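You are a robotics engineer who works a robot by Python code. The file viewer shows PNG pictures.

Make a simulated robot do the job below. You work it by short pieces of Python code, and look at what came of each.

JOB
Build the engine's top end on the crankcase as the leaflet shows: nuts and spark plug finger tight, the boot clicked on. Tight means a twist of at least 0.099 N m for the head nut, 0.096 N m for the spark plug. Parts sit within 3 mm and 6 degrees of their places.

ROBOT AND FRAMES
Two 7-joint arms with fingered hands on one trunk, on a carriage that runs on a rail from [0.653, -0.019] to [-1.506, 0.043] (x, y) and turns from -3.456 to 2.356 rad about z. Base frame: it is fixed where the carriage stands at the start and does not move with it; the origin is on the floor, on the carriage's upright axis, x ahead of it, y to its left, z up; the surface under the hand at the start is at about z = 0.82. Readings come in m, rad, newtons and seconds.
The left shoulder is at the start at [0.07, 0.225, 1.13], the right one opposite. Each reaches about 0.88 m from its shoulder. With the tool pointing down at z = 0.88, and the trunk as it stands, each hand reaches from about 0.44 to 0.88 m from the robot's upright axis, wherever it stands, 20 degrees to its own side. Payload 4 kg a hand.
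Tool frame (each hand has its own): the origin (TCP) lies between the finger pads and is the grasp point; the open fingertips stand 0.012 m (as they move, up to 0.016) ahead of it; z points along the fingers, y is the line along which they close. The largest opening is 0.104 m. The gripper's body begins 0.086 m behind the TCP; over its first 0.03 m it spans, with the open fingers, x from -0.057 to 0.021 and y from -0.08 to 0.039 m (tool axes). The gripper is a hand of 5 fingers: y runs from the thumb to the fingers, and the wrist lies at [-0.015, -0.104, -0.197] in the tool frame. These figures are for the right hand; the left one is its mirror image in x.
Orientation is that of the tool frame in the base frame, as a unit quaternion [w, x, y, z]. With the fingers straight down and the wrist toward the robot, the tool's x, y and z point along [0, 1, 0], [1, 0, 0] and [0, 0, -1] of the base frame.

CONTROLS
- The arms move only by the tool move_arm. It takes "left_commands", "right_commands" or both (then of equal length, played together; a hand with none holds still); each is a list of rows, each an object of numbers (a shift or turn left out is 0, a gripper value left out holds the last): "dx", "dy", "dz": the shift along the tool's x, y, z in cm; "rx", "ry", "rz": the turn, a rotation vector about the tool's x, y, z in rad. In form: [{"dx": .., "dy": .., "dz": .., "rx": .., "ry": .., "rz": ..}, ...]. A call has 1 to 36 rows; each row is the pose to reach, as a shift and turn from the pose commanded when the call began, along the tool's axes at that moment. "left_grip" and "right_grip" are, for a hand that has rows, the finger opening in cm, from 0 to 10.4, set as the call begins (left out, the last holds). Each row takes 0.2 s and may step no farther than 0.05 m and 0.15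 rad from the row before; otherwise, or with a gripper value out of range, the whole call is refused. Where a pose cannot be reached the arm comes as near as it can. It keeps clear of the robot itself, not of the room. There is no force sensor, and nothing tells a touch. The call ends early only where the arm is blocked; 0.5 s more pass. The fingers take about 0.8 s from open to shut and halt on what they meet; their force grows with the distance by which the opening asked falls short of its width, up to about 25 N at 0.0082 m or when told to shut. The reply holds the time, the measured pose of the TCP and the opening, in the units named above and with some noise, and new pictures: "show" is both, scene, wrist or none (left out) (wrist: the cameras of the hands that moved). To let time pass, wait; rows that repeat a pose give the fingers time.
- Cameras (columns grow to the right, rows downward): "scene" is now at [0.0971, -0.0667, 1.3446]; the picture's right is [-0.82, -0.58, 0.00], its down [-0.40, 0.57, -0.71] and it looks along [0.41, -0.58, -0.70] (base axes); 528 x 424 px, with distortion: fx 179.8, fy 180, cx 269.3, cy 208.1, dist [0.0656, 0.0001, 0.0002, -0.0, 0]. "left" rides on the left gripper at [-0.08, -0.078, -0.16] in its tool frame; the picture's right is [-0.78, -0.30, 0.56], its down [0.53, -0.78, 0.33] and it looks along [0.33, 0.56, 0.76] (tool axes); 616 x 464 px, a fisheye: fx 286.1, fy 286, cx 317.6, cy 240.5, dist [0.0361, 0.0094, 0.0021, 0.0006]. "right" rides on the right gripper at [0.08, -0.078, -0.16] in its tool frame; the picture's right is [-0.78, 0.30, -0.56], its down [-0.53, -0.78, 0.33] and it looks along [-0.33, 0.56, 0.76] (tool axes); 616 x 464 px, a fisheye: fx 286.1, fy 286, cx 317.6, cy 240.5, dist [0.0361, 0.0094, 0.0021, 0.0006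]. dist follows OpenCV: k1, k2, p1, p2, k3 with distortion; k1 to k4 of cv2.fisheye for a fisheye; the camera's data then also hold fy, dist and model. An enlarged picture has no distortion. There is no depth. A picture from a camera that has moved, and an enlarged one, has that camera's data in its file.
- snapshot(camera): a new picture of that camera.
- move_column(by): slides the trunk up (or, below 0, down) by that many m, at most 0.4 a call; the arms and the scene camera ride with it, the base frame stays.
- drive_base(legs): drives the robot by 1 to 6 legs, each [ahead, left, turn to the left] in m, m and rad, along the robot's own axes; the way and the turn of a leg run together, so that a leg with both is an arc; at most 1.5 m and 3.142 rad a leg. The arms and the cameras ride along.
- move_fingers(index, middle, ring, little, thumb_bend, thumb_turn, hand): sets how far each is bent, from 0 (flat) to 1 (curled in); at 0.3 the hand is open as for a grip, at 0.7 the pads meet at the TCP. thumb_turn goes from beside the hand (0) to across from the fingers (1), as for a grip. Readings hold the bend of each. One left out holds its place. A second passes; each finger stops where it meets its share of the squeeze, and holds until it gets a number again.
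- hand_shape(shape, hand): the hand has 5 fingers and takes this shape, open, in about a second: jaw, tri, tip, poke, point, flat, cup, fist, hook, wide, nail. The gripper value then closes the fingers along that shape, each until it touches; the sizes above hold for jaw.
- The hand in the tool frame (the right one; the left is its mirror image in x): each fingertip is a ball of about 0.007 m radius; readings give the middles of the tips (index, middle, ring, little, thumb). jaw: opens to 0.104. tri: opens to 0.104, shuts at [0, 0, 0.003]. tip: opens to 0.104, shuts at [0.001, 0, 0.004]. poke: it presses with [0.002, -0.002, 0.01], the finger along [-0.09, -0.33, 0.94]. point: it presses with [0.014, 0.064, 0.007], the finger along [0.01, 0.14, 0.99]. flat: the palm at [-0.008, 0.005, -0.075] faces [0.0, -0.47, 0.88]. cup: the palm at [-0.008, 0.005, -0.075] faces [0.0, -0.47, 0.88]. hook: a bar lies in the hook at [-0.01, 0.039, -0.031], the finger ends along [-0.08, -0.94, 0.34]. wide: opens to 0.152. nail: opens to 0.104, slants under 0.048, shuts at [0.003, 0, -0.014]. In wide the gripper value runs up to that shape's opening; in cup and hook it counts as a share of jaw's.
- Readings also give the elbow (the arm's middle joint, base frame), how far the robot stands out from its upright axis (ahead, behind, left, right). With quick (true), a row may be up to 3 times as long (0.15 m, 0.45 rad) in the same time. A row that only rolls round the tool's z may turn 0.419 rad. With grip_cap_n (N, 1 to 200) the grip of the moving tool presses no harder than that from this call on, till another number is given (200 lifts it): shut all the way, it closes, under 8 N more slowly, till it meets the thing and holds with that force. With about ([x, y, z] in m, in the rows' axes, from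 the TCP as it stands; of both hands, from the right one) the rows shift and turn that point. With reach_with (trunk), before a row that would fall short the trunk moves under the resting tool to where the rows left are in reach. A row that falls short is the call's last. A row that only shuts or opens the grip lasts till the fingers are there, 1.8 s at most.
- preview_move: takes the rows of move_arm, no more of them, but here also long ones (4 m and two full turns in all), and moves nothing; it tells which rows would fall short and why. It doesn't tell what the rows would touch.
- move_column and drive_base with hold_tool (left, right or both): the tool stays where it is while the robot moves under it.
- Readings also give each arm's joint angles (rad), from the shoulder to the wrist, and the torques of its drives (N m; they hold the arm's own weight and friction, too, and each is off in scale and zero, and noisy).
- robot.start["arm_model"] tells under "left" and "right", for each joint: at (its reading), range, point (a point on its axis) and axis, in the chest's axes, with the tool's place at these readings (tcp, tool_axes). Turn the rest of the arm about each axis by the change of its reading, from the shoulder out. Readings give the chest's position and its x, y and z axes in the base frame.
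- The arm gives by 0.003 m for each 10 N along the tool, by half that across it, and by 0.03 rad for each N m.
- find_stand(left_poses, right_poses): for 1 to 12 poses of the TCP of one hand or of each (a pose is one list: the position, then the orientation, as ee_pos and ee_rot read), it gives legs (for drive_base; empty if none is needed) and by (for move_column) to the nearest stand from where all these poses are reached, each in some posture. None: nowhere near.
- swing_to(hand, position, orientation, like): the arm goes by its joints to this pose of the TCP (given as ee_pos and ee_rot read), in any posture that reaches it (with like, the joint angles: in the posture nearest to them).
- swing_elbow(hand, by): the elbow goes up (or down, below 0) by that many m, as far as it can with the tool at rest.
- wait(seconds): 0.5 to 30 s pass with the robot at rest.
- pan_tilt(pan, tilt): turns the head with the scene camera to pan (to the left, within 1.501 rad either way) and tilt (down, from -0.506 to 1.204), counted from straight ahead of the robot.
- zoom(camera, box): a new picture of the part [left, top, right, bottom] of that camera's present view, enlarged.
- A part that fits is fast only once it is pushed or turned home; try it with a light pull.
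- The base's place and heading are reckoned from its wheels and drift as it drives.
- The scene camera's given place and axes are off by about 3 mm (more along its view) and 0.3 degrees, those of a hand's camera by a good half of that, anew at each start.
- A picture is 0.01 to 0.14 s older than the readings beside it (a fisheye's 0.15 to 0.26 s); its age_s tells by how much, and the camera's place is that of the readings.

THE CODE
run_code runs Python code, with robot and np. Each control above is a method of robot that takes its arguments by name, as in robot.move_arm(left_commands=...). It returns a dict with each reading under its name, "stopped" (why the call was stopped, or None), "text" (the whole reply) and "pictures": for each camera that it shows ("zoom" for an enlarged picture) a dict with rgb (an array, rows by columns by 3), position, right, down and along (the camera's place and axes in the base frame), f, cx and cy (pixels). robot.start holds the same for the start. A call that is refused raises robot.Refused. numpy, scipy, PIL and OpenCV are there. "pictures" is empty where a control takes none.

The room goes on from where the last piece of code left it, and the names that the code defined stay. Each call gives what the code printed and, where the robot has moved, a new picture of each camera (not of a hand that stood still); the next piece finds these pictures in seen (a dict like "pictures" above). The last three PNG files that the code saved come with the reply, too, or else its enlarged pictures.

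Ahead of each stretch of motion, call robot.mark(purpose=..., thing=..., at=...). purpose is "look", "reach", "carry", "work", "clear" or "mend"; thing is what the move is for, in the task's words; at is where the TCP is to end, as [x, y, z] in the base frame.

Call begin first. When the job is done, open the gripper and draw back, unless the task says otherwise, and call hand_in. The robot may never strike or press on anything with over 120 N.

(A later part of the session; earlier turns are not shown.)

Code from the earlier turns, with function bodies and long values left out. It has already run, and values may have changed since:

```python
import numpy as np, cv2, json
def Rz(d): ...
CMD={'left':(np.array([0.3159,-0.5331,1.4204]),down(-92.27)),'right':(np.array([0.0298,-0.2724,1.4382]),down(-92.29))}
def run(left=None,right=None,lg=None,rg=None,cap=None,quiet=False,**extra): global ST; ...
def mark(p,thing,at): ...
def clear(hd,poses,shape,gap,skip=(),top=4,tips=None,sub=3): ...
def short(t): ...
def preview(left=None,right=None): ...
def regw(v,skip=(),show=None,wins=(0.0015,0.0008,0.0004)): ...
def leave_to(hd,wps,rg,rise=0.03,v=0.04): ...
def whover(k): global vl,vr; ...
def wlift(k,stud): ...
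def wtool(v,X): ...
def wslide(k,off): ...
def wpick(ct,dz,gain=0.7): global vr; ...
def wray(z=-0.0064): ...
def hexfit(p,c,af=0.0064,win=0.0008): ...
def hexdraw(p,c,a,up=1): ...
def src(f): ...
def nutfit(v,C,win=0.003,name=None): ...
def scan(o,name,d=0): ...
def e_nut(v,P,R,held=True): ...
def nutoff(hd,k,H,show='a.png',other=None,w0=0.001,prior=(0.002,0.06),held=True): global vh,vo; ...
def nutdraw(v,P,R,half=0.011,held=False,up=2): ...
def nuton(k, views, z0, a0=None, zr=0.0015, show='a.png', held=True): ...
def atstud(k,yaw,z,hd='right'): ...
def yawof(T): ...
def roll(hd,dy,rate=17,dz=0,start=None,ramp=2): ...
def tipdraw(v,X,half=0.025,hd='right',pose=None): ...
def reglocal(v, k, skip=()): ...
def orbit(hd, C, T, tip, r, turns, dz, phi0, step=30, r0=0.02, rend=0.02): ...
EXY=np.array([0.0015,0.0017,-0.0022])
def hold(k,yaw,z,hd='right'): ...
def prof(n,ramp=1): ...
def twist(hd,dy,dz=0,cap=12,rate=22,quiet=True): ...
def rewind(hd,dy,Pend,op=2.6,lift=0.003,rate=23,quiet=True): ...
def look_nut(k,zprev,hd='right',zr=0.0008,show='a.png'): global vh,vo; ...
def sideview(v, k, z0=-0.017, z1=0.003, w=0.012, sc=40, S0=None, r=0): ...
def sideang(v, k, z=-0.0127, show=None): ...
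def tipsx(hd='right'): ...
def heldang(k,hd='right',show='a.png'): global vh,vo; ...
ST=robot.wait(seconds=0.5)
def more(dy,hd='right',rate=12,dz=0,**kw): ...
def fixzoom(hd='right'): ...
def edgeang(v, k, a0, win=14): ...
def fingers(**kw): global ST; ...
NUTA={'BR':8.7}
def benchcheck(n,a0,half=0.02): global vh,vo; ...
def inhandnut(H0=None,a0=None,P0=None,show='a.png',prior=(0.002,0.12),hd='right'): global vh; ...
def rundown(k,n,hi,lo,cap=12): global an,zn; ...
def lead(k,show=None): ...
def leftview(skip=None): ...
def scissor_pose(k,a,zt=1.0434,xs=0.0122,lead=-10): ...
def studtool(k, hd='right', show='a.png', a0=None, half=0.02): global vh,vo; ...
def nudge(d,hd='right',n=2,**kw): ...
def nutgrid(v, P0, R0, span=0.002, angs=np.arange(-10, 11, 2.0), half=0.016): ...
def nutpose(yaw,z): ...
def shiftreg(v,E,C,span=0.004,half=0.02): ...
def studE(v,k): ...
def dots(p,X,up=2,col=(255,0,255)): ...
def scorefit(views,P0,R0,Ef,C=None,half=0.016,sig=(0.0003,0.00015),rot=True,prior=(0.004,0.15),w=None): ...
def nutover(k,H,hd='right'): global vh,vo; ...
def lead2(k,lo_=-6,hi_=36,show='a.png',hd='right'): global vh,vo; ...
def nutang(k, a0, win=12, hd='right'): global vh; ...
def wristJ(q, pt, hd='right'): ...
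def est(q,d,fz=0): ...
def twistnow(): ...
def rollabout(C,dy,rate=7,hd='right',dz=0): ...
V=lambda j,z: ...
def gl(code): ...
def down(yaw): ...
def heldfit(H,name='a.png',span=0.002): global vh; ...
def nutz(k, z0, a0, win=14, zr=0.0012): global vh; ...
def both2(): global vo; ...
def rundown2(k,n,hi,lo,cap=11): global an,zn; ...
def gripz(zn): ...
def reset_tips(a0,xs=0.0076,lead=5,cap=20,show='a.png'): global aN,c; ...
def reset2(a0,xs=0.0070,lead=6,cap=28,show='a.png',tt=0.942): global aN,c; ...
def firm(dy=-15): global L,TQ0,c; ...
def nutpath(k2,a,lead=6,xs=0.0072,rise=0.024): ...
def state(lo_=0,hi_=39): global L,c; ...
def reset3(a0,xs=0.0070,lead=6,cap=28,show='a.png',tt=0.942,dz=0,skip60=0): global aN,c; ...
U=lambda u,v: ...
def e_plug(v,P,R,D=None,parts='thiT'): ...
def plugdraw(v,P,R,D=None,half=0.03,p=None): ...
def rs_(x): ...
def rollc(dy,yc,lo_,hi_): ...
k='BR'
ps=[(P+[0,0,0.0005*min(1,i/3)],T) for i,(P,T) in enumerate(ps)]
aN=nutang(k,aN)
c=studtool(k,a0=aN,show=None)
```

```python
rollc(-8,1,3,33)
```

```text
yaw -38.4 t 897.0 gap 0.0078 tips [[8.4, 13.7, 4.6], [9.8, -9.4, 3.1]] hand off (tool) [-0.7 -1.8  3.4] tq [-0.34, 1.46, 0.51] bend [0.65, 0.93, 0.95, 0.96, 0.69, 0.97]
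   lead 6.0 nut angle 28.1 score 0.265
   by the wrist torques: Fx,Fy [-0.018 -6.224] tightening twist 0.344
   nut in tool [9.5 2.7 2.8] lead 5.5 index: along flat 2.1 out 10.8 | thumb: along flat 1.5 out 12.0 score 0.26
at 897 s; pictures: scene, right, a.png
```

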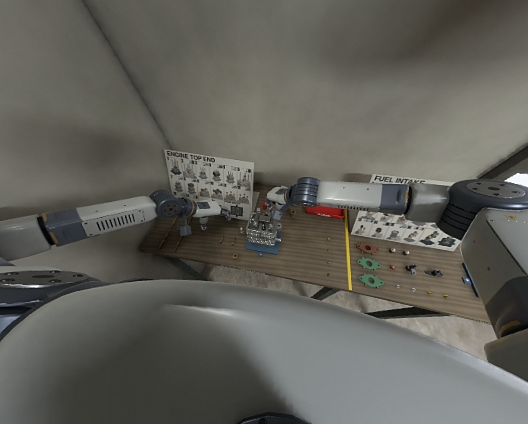

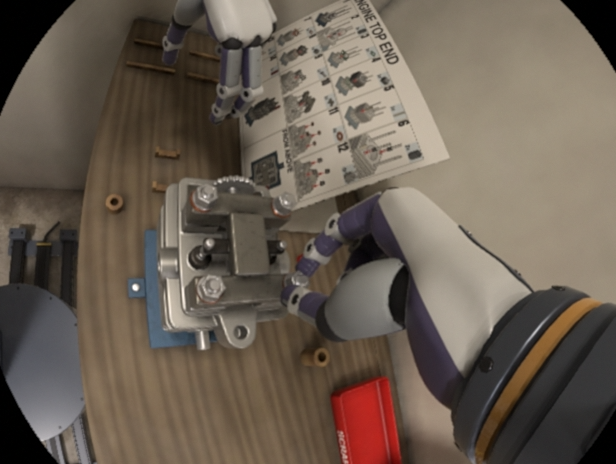

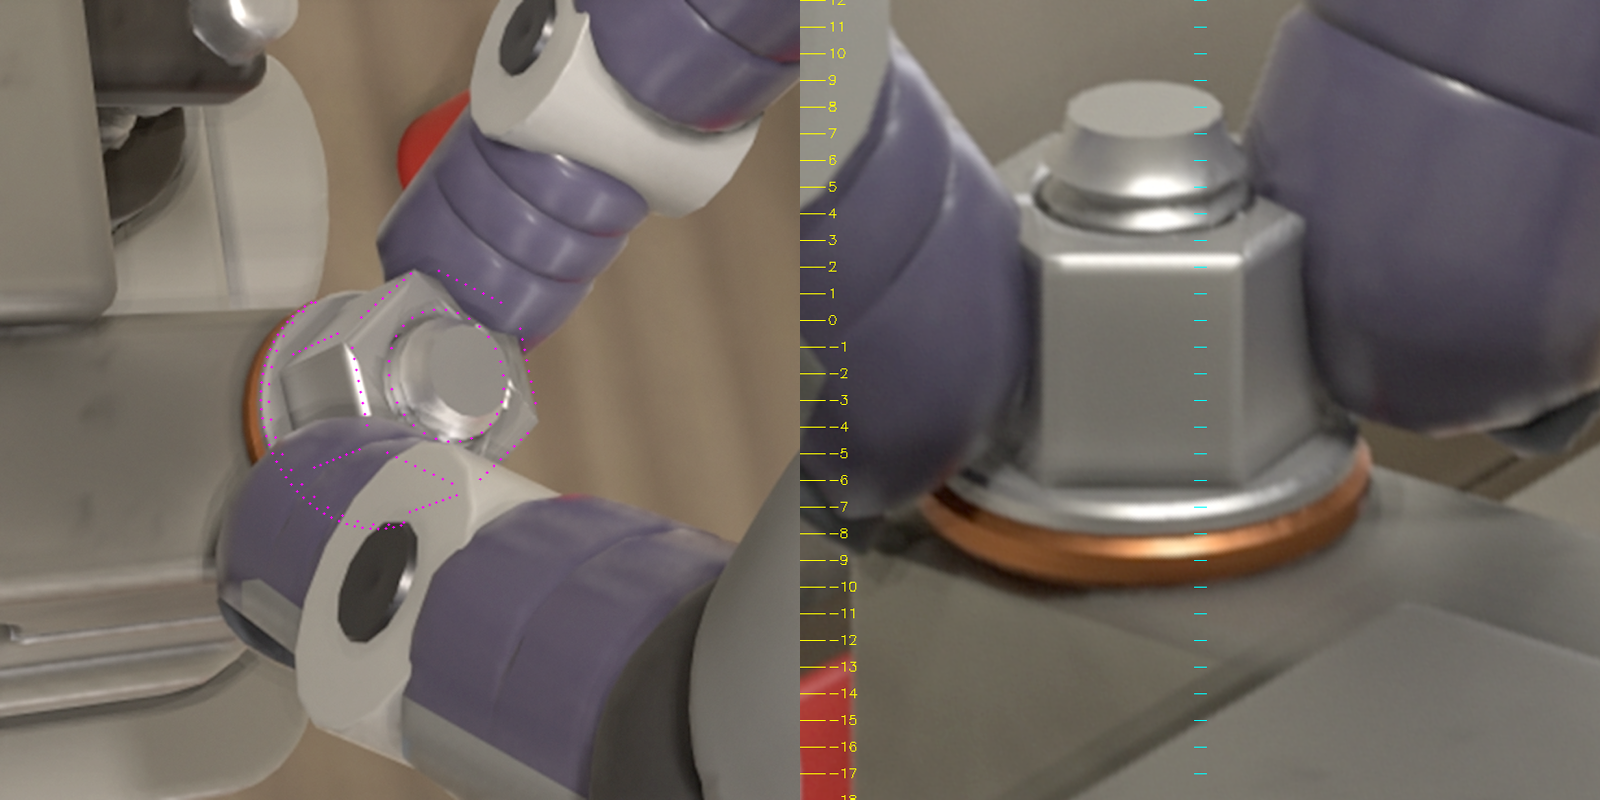

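```python
rollc(-12,1,0,33)
```

```text
yaw -50.4 t 897.7 gap 0.0078 tips [[8.4, 13.7, 4.6], [9.8, -9.4, 3.1]] hand off (tool) [-0.5 -2.3  3.3] tq [-0.69, 1.3, 0.5] bend [0.65, 0.93, 0.95, 0.96, 0.69, 0.97]
   lead 1.5 nut angle 11.3 score 0.272
   by the wrist torques: Fx,Fy [-0.26  -6.821] tightening twist 0.307
   nut in tool [9.7 2.  1.5] lead 1.3 index: along flat 1.5 out 11.7 | thumb: along flat 0.4 out 11.4 score 0.27
at 898 s; pictures: scene, right, a.png
```

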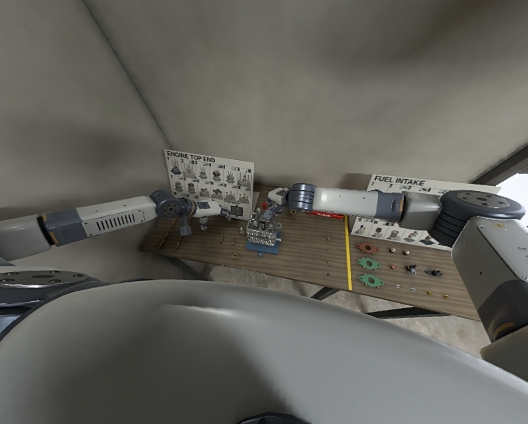

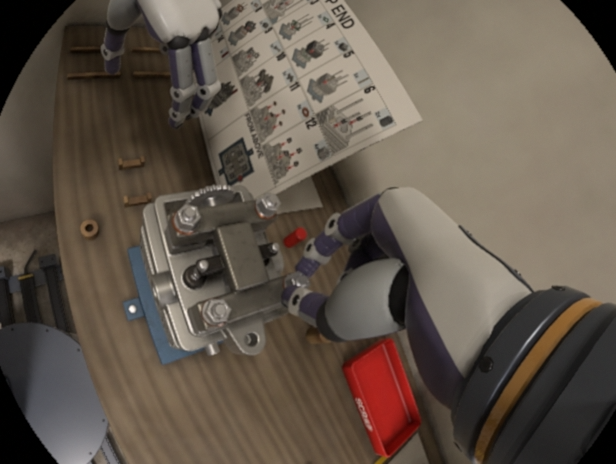

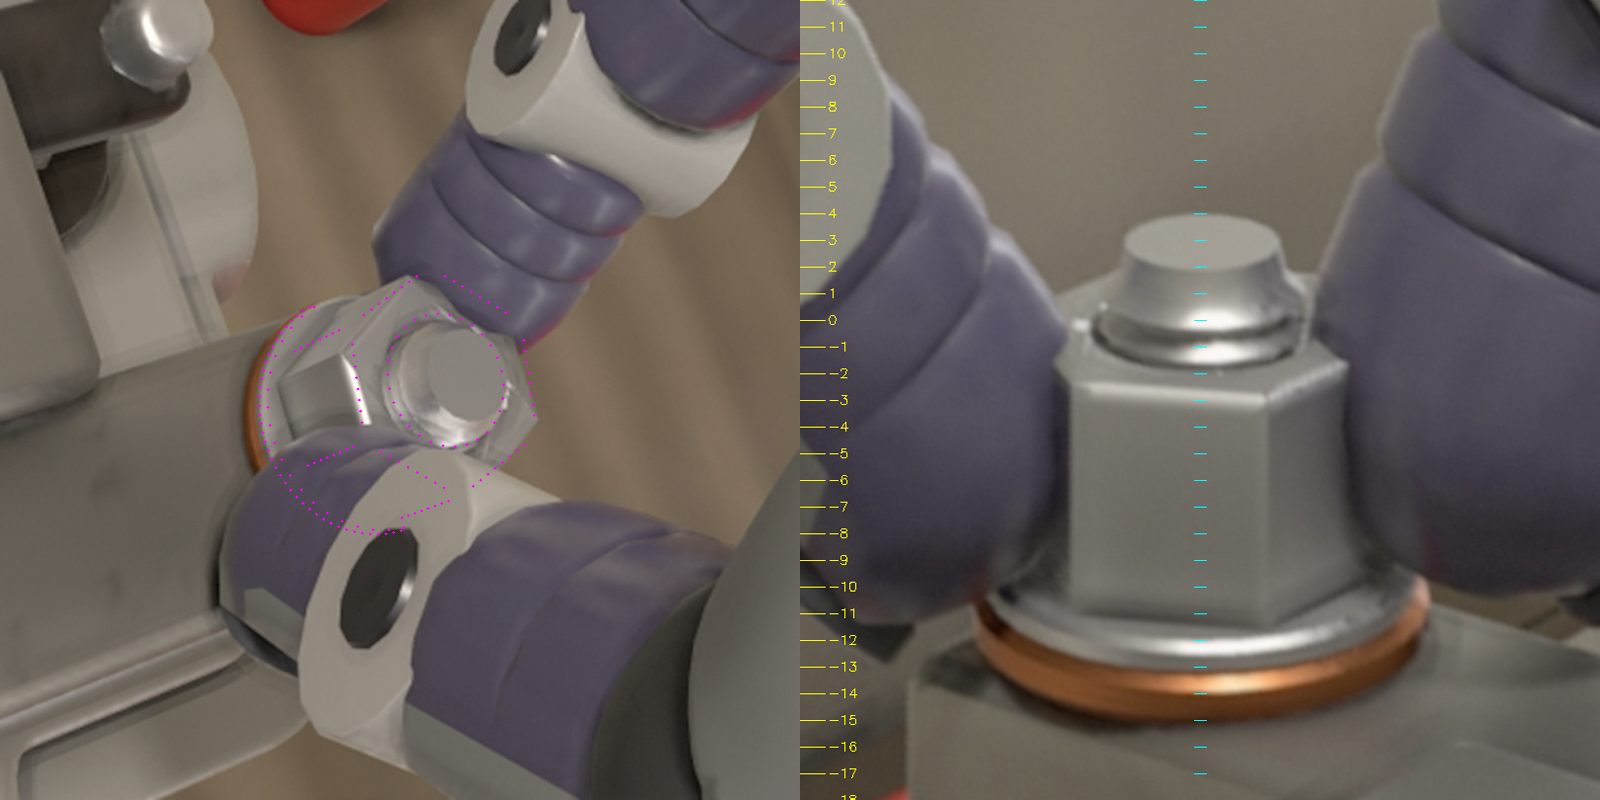

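```python
rollc(-10,1,9,33)
```

```text
yaw -60.4 t 898.6 gap 0.008 tips [[8.4, 13.7, 4.6], [9.1, -9.0, 3.3]] hand off (tool) [ 0.6 -2.5  3.9] tq [-0.89, 1.26, 0.53] bend [0.65, 0.93, 0.95, 0.96, 0.69, 0.98]
   lead 17.2 nut angle 17.4 score 0.283
   by the wrist torques: Fx,Fy [-1.09  -7.208] tightening twist 0.299
   nut in tool [9.  2.3 2.6] lead 16.7 index: along flat 3.8 out 10.7 | thumb: along flat 3.4 out 10.8 score 0.29
at 899 s; pictures: scene, right, a.png
```

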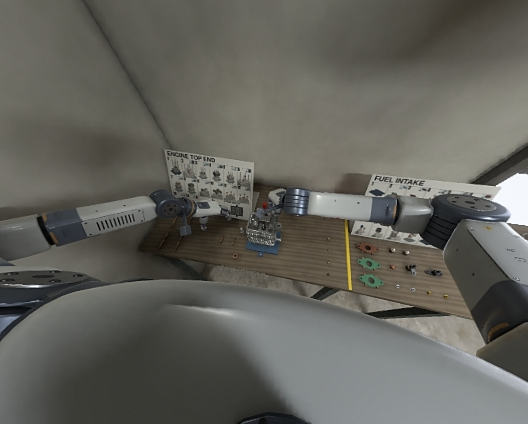

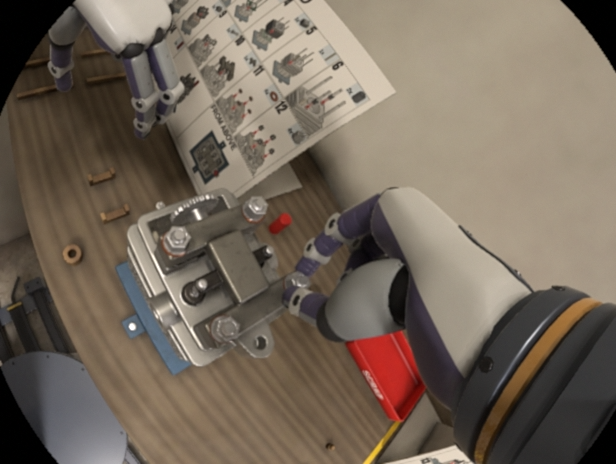

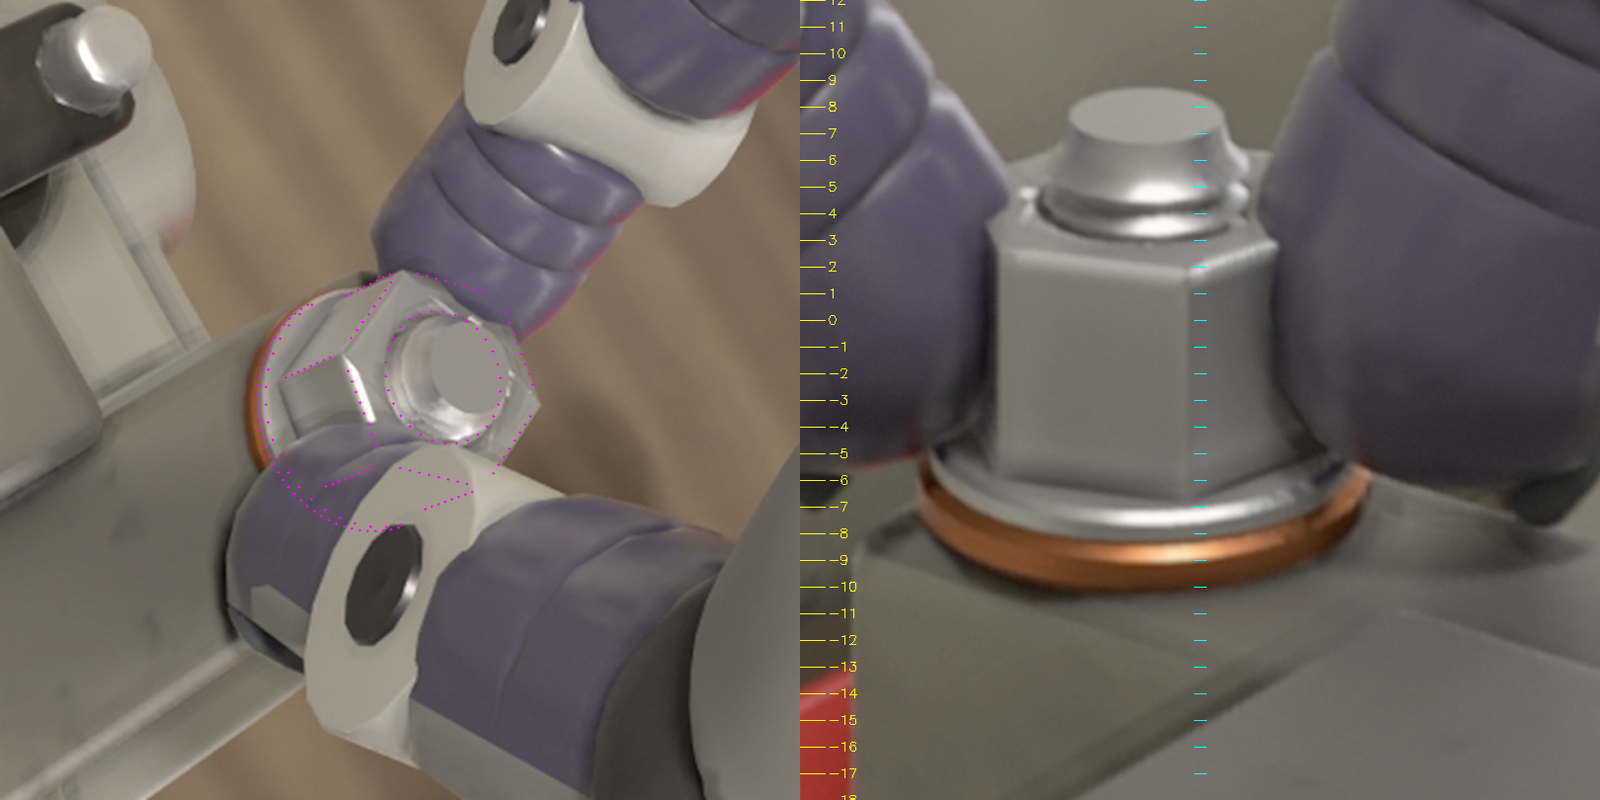

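```python
print(clear('right',[(CMD['right'][0]+EXY,Rz(-d)@CMD['right'][1]) for d in (0,10,20,30)],'tip',0.024,tips=np.array(ST['right_fingertips']),skip=('nutBR','studBR')))
rollc(-10,1,12,36)
```

```text
[(2.5, 'railR', 'f0'), (6.1, 'bridge', 'thumb'), (13.7, 'adjust', 'f0'), (15.1, 'cam', 'thumb')]
yaw -70.4 t 899.5 gap 0.0069 tips [[8.0, 12.7, 4.0], [9.1, -9.0, 3.3]] hand off (tool) [-3.9 -2.2  4.4] tq [-0.99, 2.07, 0.78] bend [0.66, 0.93, 0.95, 0.96, 0.69, 0.98]
   lead 26.2 nut angle 15.9 score 0.298
   by the wrist torques: Fx,Fy [-5.823 -8.4  ] tightening twist 0.374
   nut in tool [8.5 3.  4.7] lead 26.2 index: along flat 4.8 out 8.5 | thumb: along flat 5.8 out 10.5 score 0.3
at 900 s; pictures: scene, right, a.png
```

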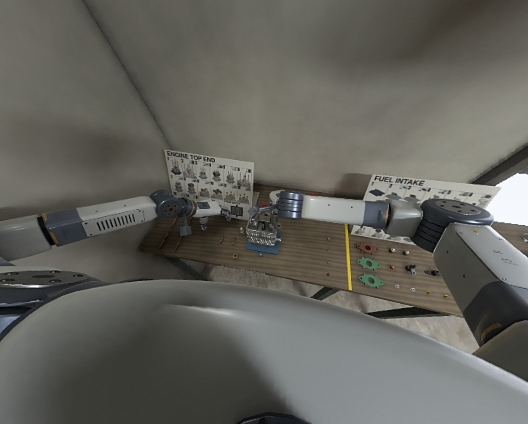

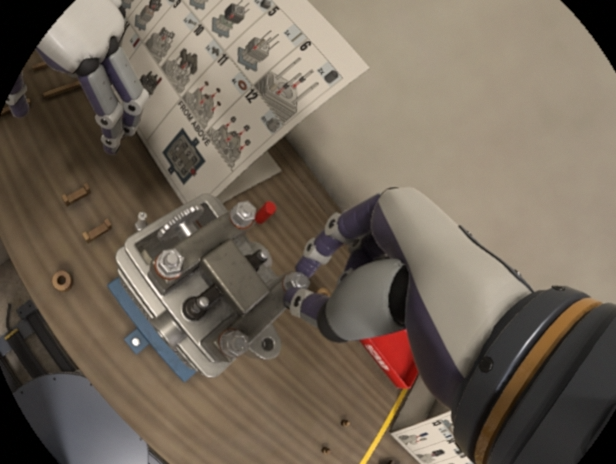

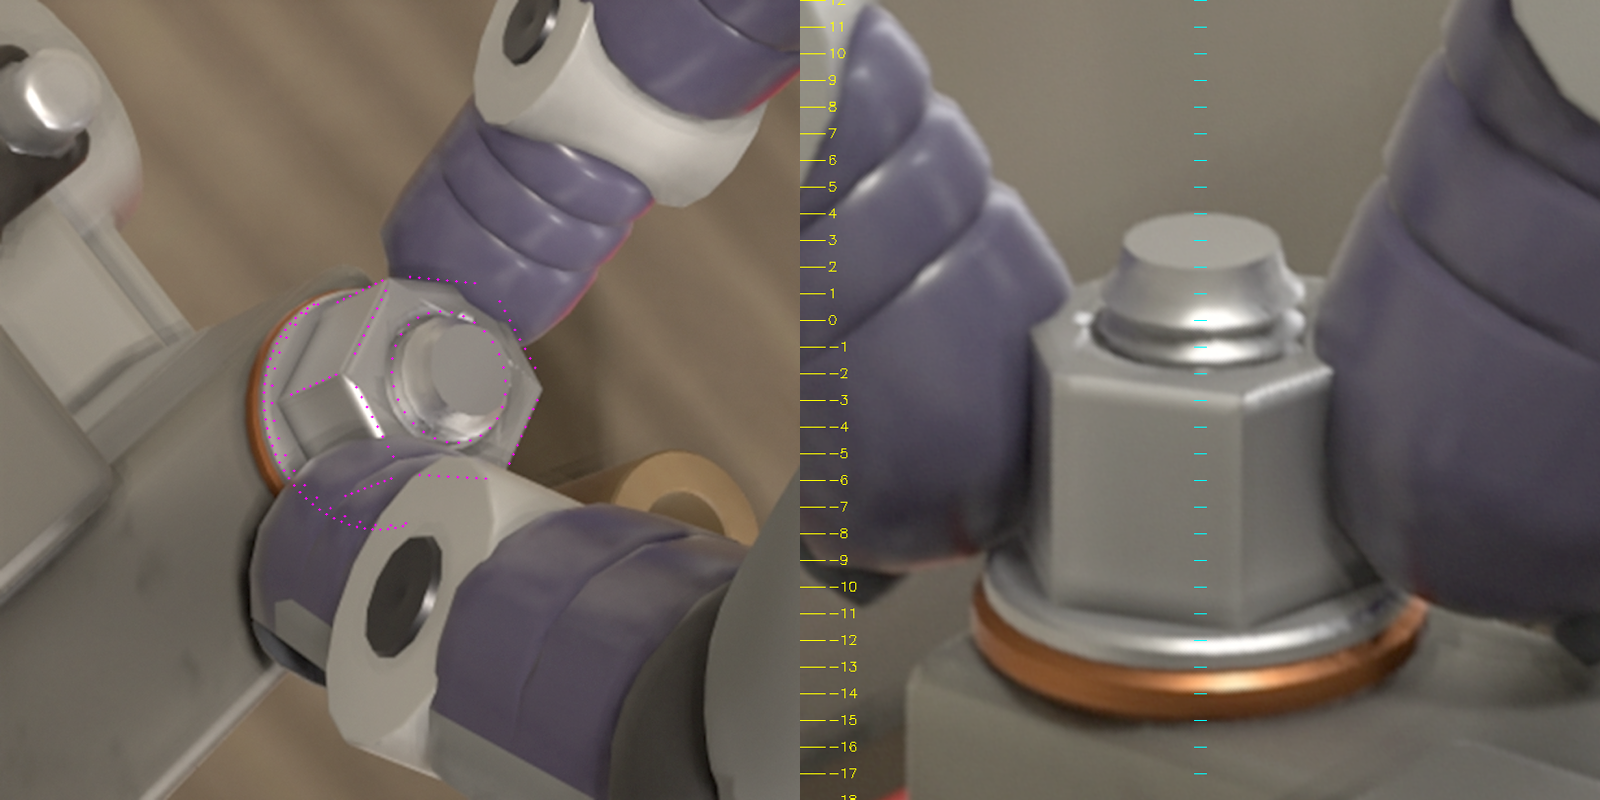

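```python
fingers(index=0.605,thumb_bend=0.60,thumb_turn=0.942)
aN=nutang(k,-44.); NUTA['BR']=aN%60; twistnow()
k='BL'; aN=-20.1; tp=np.array(ST['right_fingertips'])
ps=nutpath(k,aN,lead=5,xs=0.0072); ps=[(P+[0,0,0.0005*min(1,i/3)],T) for i,(P,T) in enumerate(ps)]
cl=clear('right',[(P+EXY,T) for P,T in ps],'tip',0.024,tips=tp); print(len(ps),cl); print(short(preview(right=ps)))
if cl[0][0]>0:
    mark('reach','head nut',ps[-1][0]+EXY)
    run(right=ps,cap=28,quiet=True)
    aN=nutang(k,aN); c=studtool(k,a0=aN); print(tipsx(),ST['t'])
    if 0.0060<c[0]<0.0078:
        mark('work','head nut',CMD['right'][0]+EXY)
        TQ0=np.array(ST['right_joint torques'][4:])
        fingers(index=0.78,thumb_bend=0.78); state(2,12)
```

```text
{'index': 0.605, 'thumb_bend': 0.6, 'thumb_turn': 0.942, 'hand': 'right'} t 900.7 None gap 0.0272 shape fingers tips [[6.6, 19.9, 4.4], [7.8, -21.5, 2.2]] hand off (tool) [1.6 0.1 4.2] tq [-0.36, 0.11, 0.03] bend [0.6, 0.93, 0.95, 0.96, 0.59, 0.96]
   nut angle -43.4 score 0.393
   by the wrist torques: Fx,Fy [ 3.    -1.391] tightening twist -0.011
12 [(3.1, 'adjust', 'thumb'), (4.0, 'bridge', 'thumb'), (4.9, 'nutBL', 'f0'), (6.2, 'nutBR', 'f0')]
every row is in reach
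   nut angle -19.6 score 0.388
   nut in tool [ 6.5 -0.9  3.6] lead 5.3 index: along flat 1.8 out 20.7 | thumb: along flat 3.3 out 20.4 score 0.36
[[6.6, 19.9, 4.4], [7.8, -21.5, 2.2]] 903.5
{'index': 0.78, 'thumb_bend': 0.78, 'hand': 'right'} t 904.7 None gap 0.007 shape fingers tips [[8.6, 13.1, 2.6], [10.5, -9.0, 3.0]] hand off (tool) [-0.5 -2.2  4.9] tq [0.03, 1.9, 0.35] bend [0.66, 0.93, 0.95, 0.96, 0.69, 0.97]
   lead 2.0 nut angle 37.2 score 0.274
   by the wrist torques: Fx,Fy [-2.456 -6.167] tightening twist -0.001
   nut in tool [7.4 2.3 2.1] lead 1.7 index: along flat -0.9 out 10.9 | thumb: along flat 3.4 out 11.2 score 0.26
at 905 s; pictures: scene, right, a.png
```

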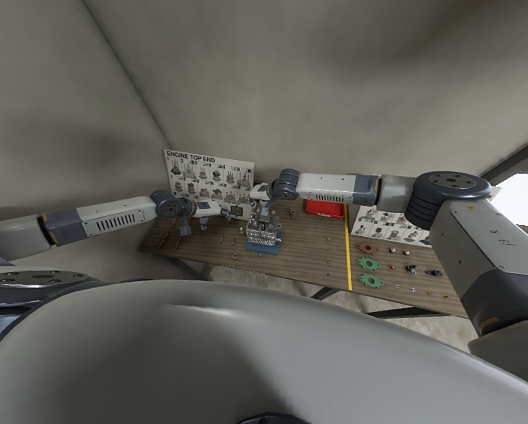

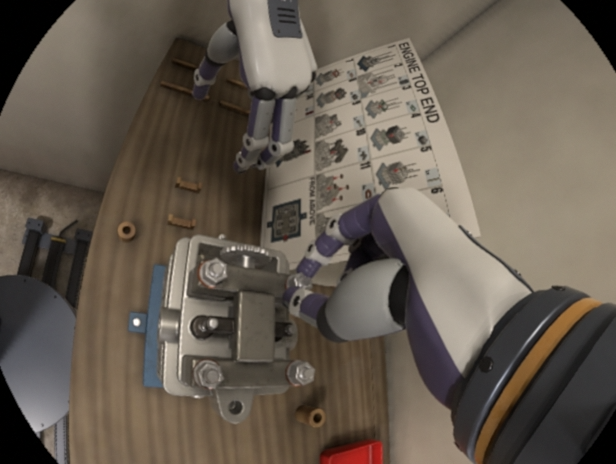

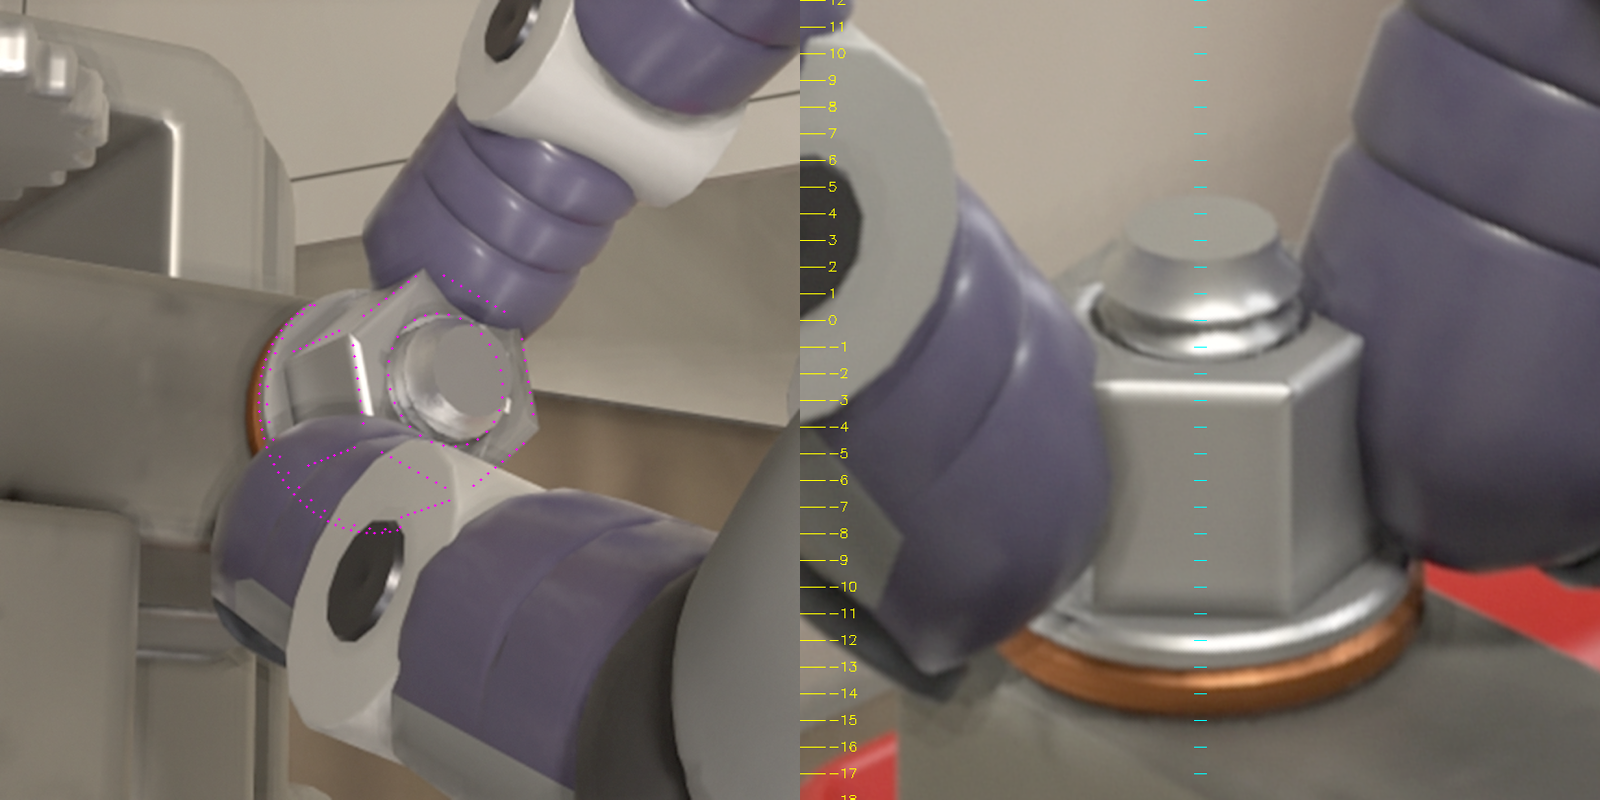

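```python
rollc(-10,-6,6,21)
```

```text
yaw -35.1 t 905.5 gap 0.0075 tips [[8.1, 13.3, 2.7], [9.3, -9.8, 3.1]] hand off (tool) [ 0.5 -2.4  3.9] tq [-0.53, 1.32, 0.4] bend [0.66, 0.93, 0.95, 0.96, 0.69, 0.98]
   lead 13.5 nut angle 38.9 score 0.279
   by the wrist torques: Fx,Fy [ 0.209 -5.433] tightening twist 0.197
   nut in tool [8.  2.5 2.4] lead 13.0 index: along flat 2.4 out 10.5 | thumb: along flat 4.0 out 11.7 score 0.26
at 906 s; pictures: scene, right, a.png
```

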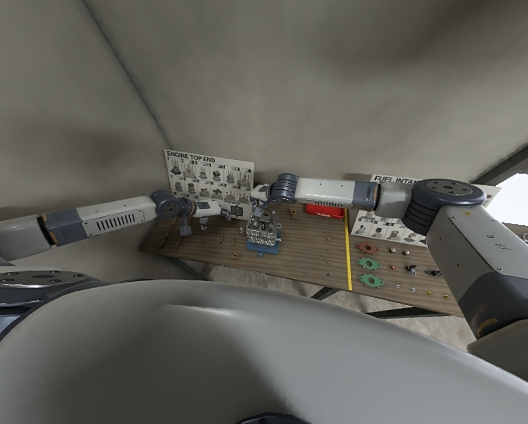

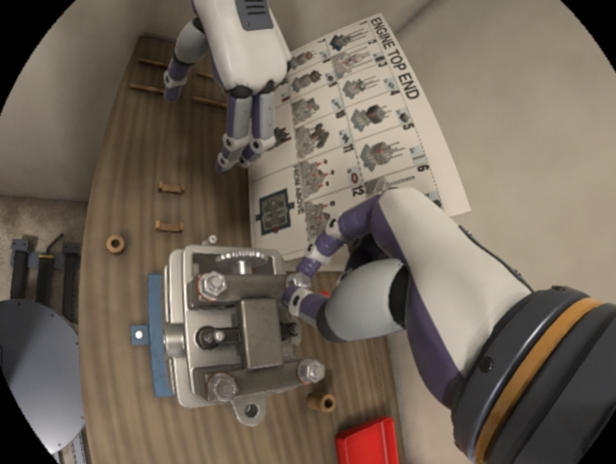

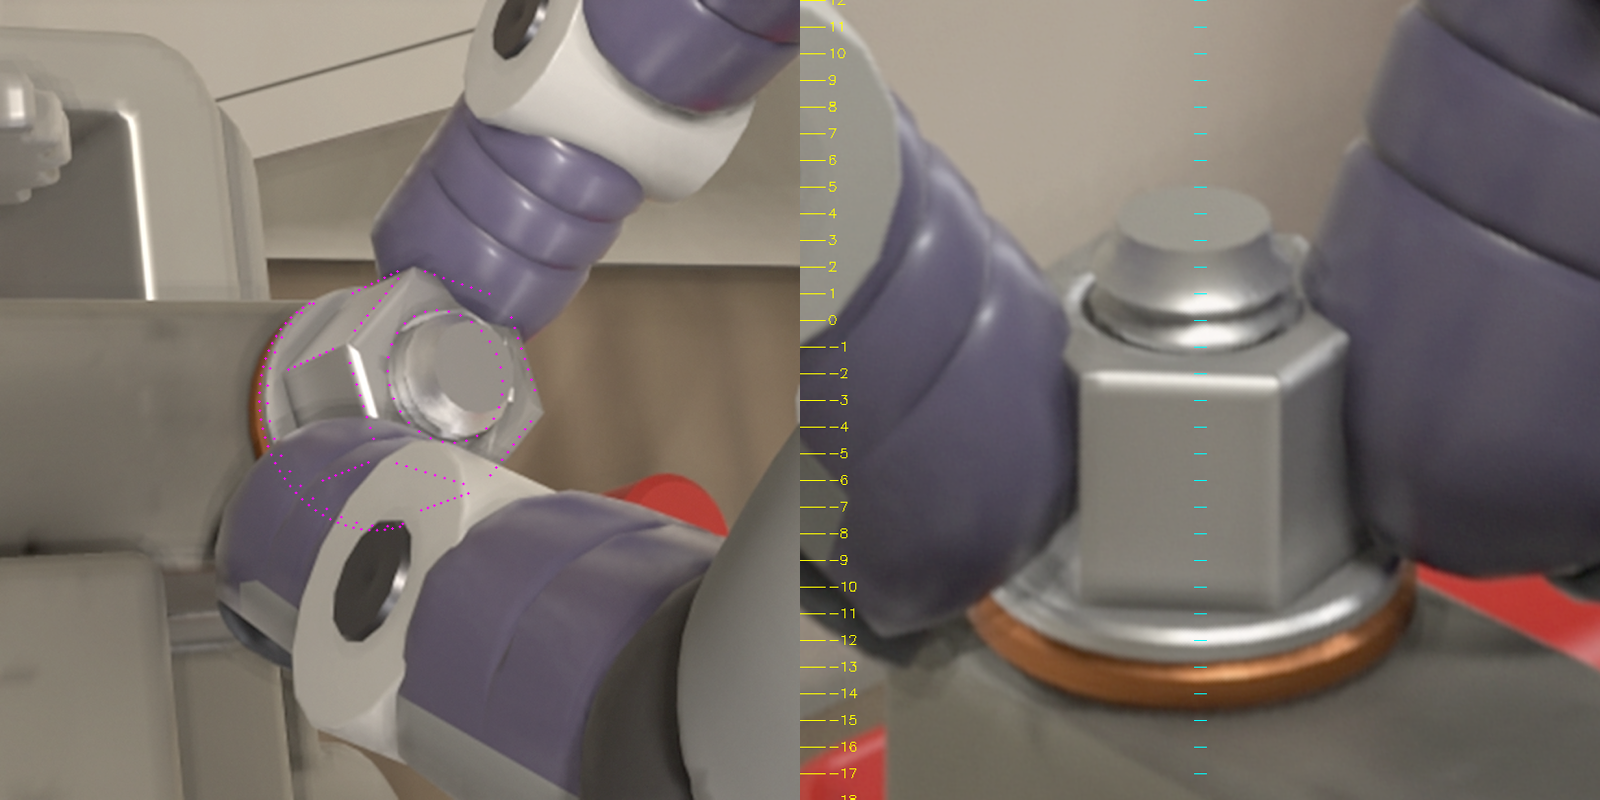

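```python
rollc(-8,-2,12,27)
```

```text
yaw -43.1 t 906.4 gap 0.0075 tips [[8.1, 13.3, 2.7], [7.7, -8.4, 2.6]] hand off (tool) [ 1.5 -2.9  4. ] tq [-0.66, 1.1, 0.27] bend [0.66, 0.93, 0.95, 0.96, 0.69, 0.98]
   lead 17.2 nut angle 34.5 score 0.283
   by the wrist torques: Fx,Fy [ 0.278 -4.685] tightening twist 0.055
   nut in tool [7.7 2.2 2. ] lead 16.9 index: along flat 2.9 out 10.8 | thumb: along flat 3.0 out 10.1 score 0.28
at 906 s; pictures: scene, right, a.png
```

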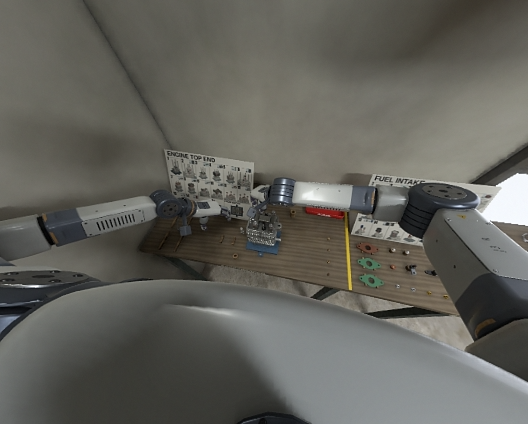

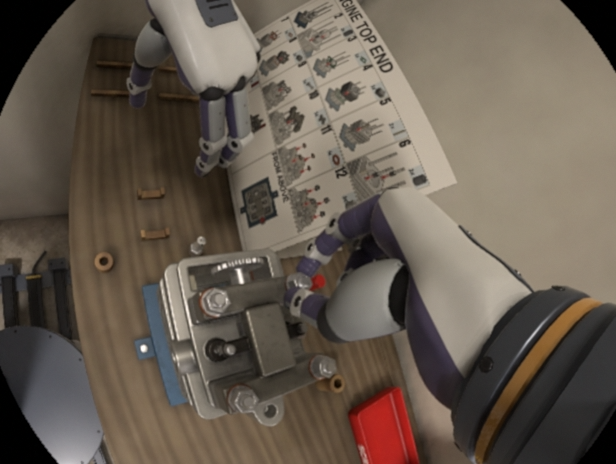

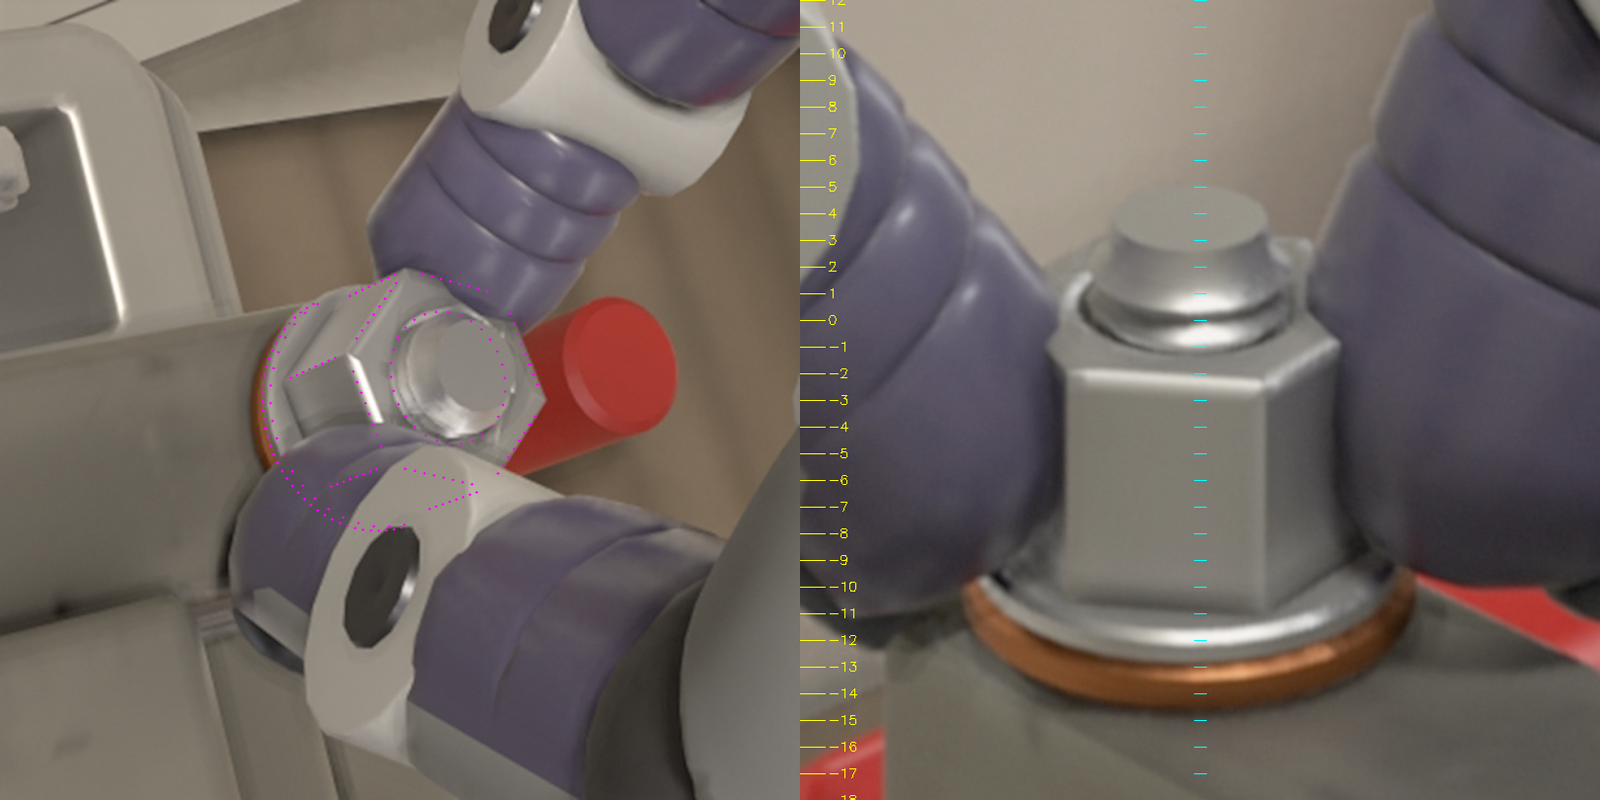

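```python
rollc(-8,-1,15,33)
```

```text
yaw -51.1 t 907.2 gap 0.0076 tips [[8.1, 13.3, 2.7], [7.7, -8.4, 2.6]] hand off (tool) [ 1.4 -3.9  3.5] tq [-0.72, 1.03, 0.42] bend [0.65, 0.93, 0.95, 0.96, 0.69, 0.98]
   lead 15.8 nut angle 25.2 score 0.283
   by the wrist torques: Fx,Fy [-0.307 -4.941] tightening twist 0.211
   nut in tool [8.  2.7 2.2] lead 15.2 index: along flat 2.7 out 10.3 | thumb: along flat 2.6 out 10.8 score 0.28
at 907 s; pictures: scene, right, a.png
```

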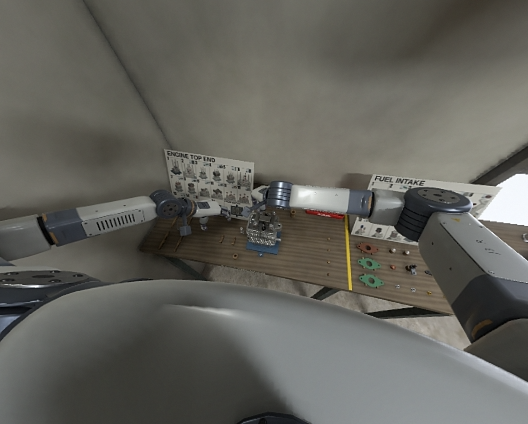

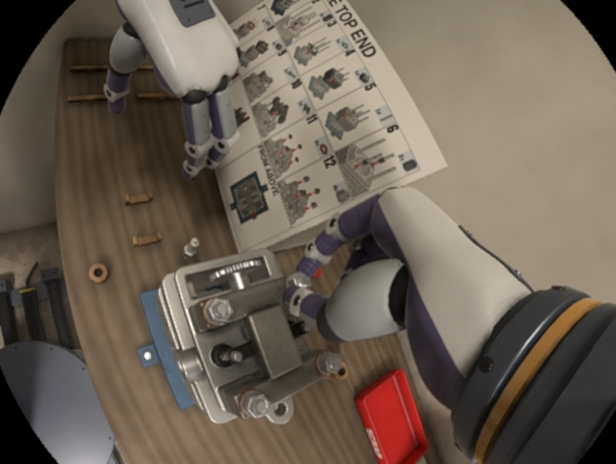

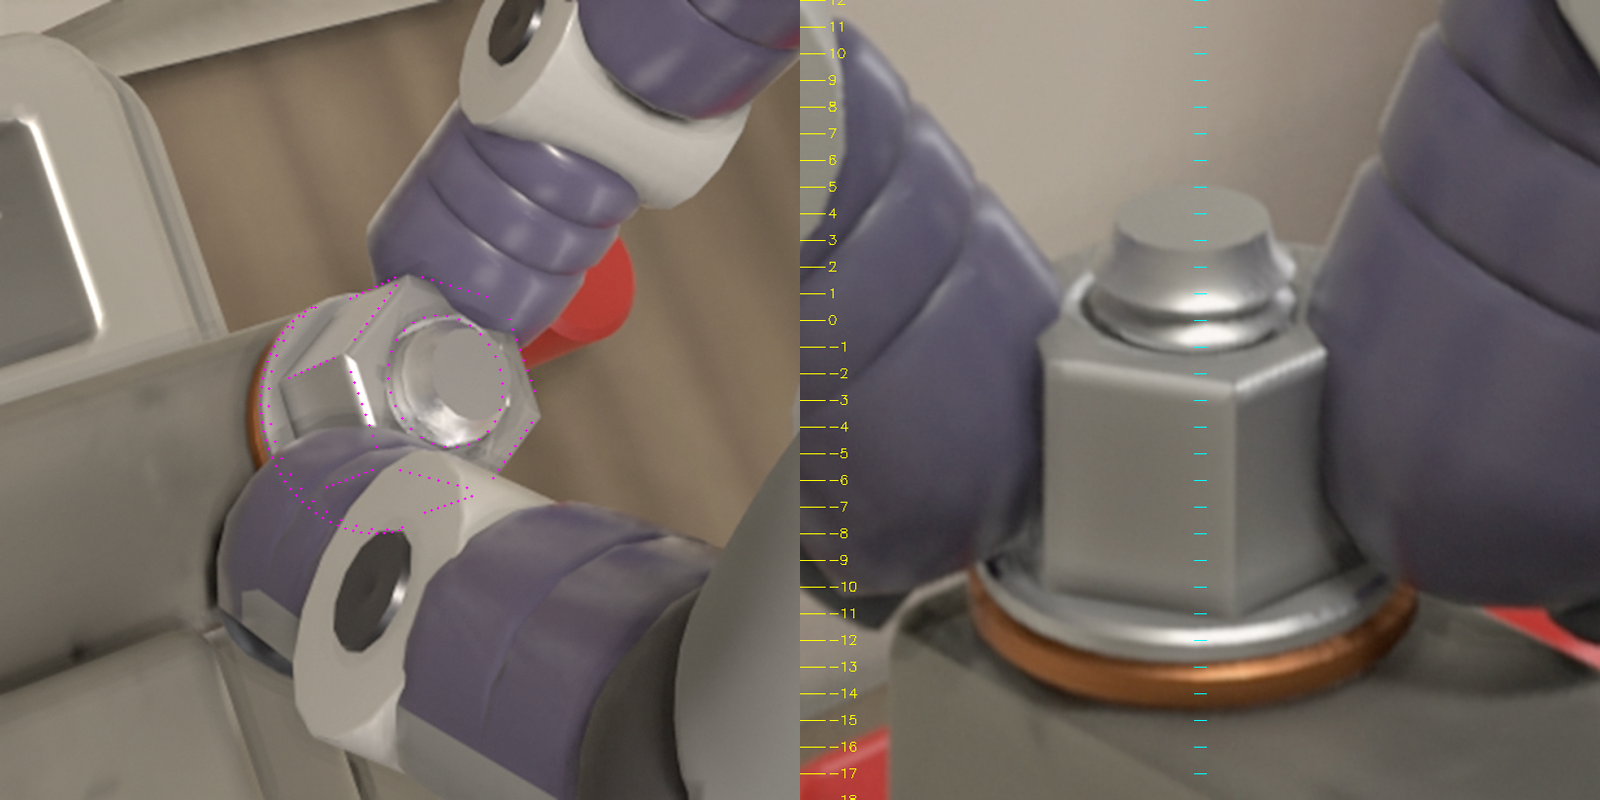

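```python
print(clear('right',[(CMD['right'][0]+EXY,Rz(-d)@CMD['right'][1]) for d in (0,10,20,30,40,50)],'tip',0.024,tips=np.array(ST['right_fingertips']),skip=('nutBL','studBL')))
rollc(-14,-1,12,33)
```

```text
[(4.3, 'railL', 'thumb'), (6.5, 'bridge', 'thumb'), (14.2, 'adjust', 'thumb'), (17.0, 'cam', 'thumb')]
yaw -65.1 t 908.2 gap 0.0081 tips [[8.1, 13.3, 2.7], [7.7, -8.4, 2.6]] hand off (tool) [ 1.5 -3.5  4.1] tq [-1.09, 0.55, 0.46] bend [0.65, 0.93, 0.95, 0.96, 0.69, 0.98]
   lead 18.8 nut angle 14.3 score 0.277
   by the wrist torques: Fx,Fy [ 0.778 -5.465] tightening twist 0.297
   nut in tool [7.8 2.9 2.9] lead 18.1 index: along flat 3.0 out 10.0 | thumb: along flat 3.4 out 10.8 score 0.27
at 908 s; pictures: scene, right, a.png
```

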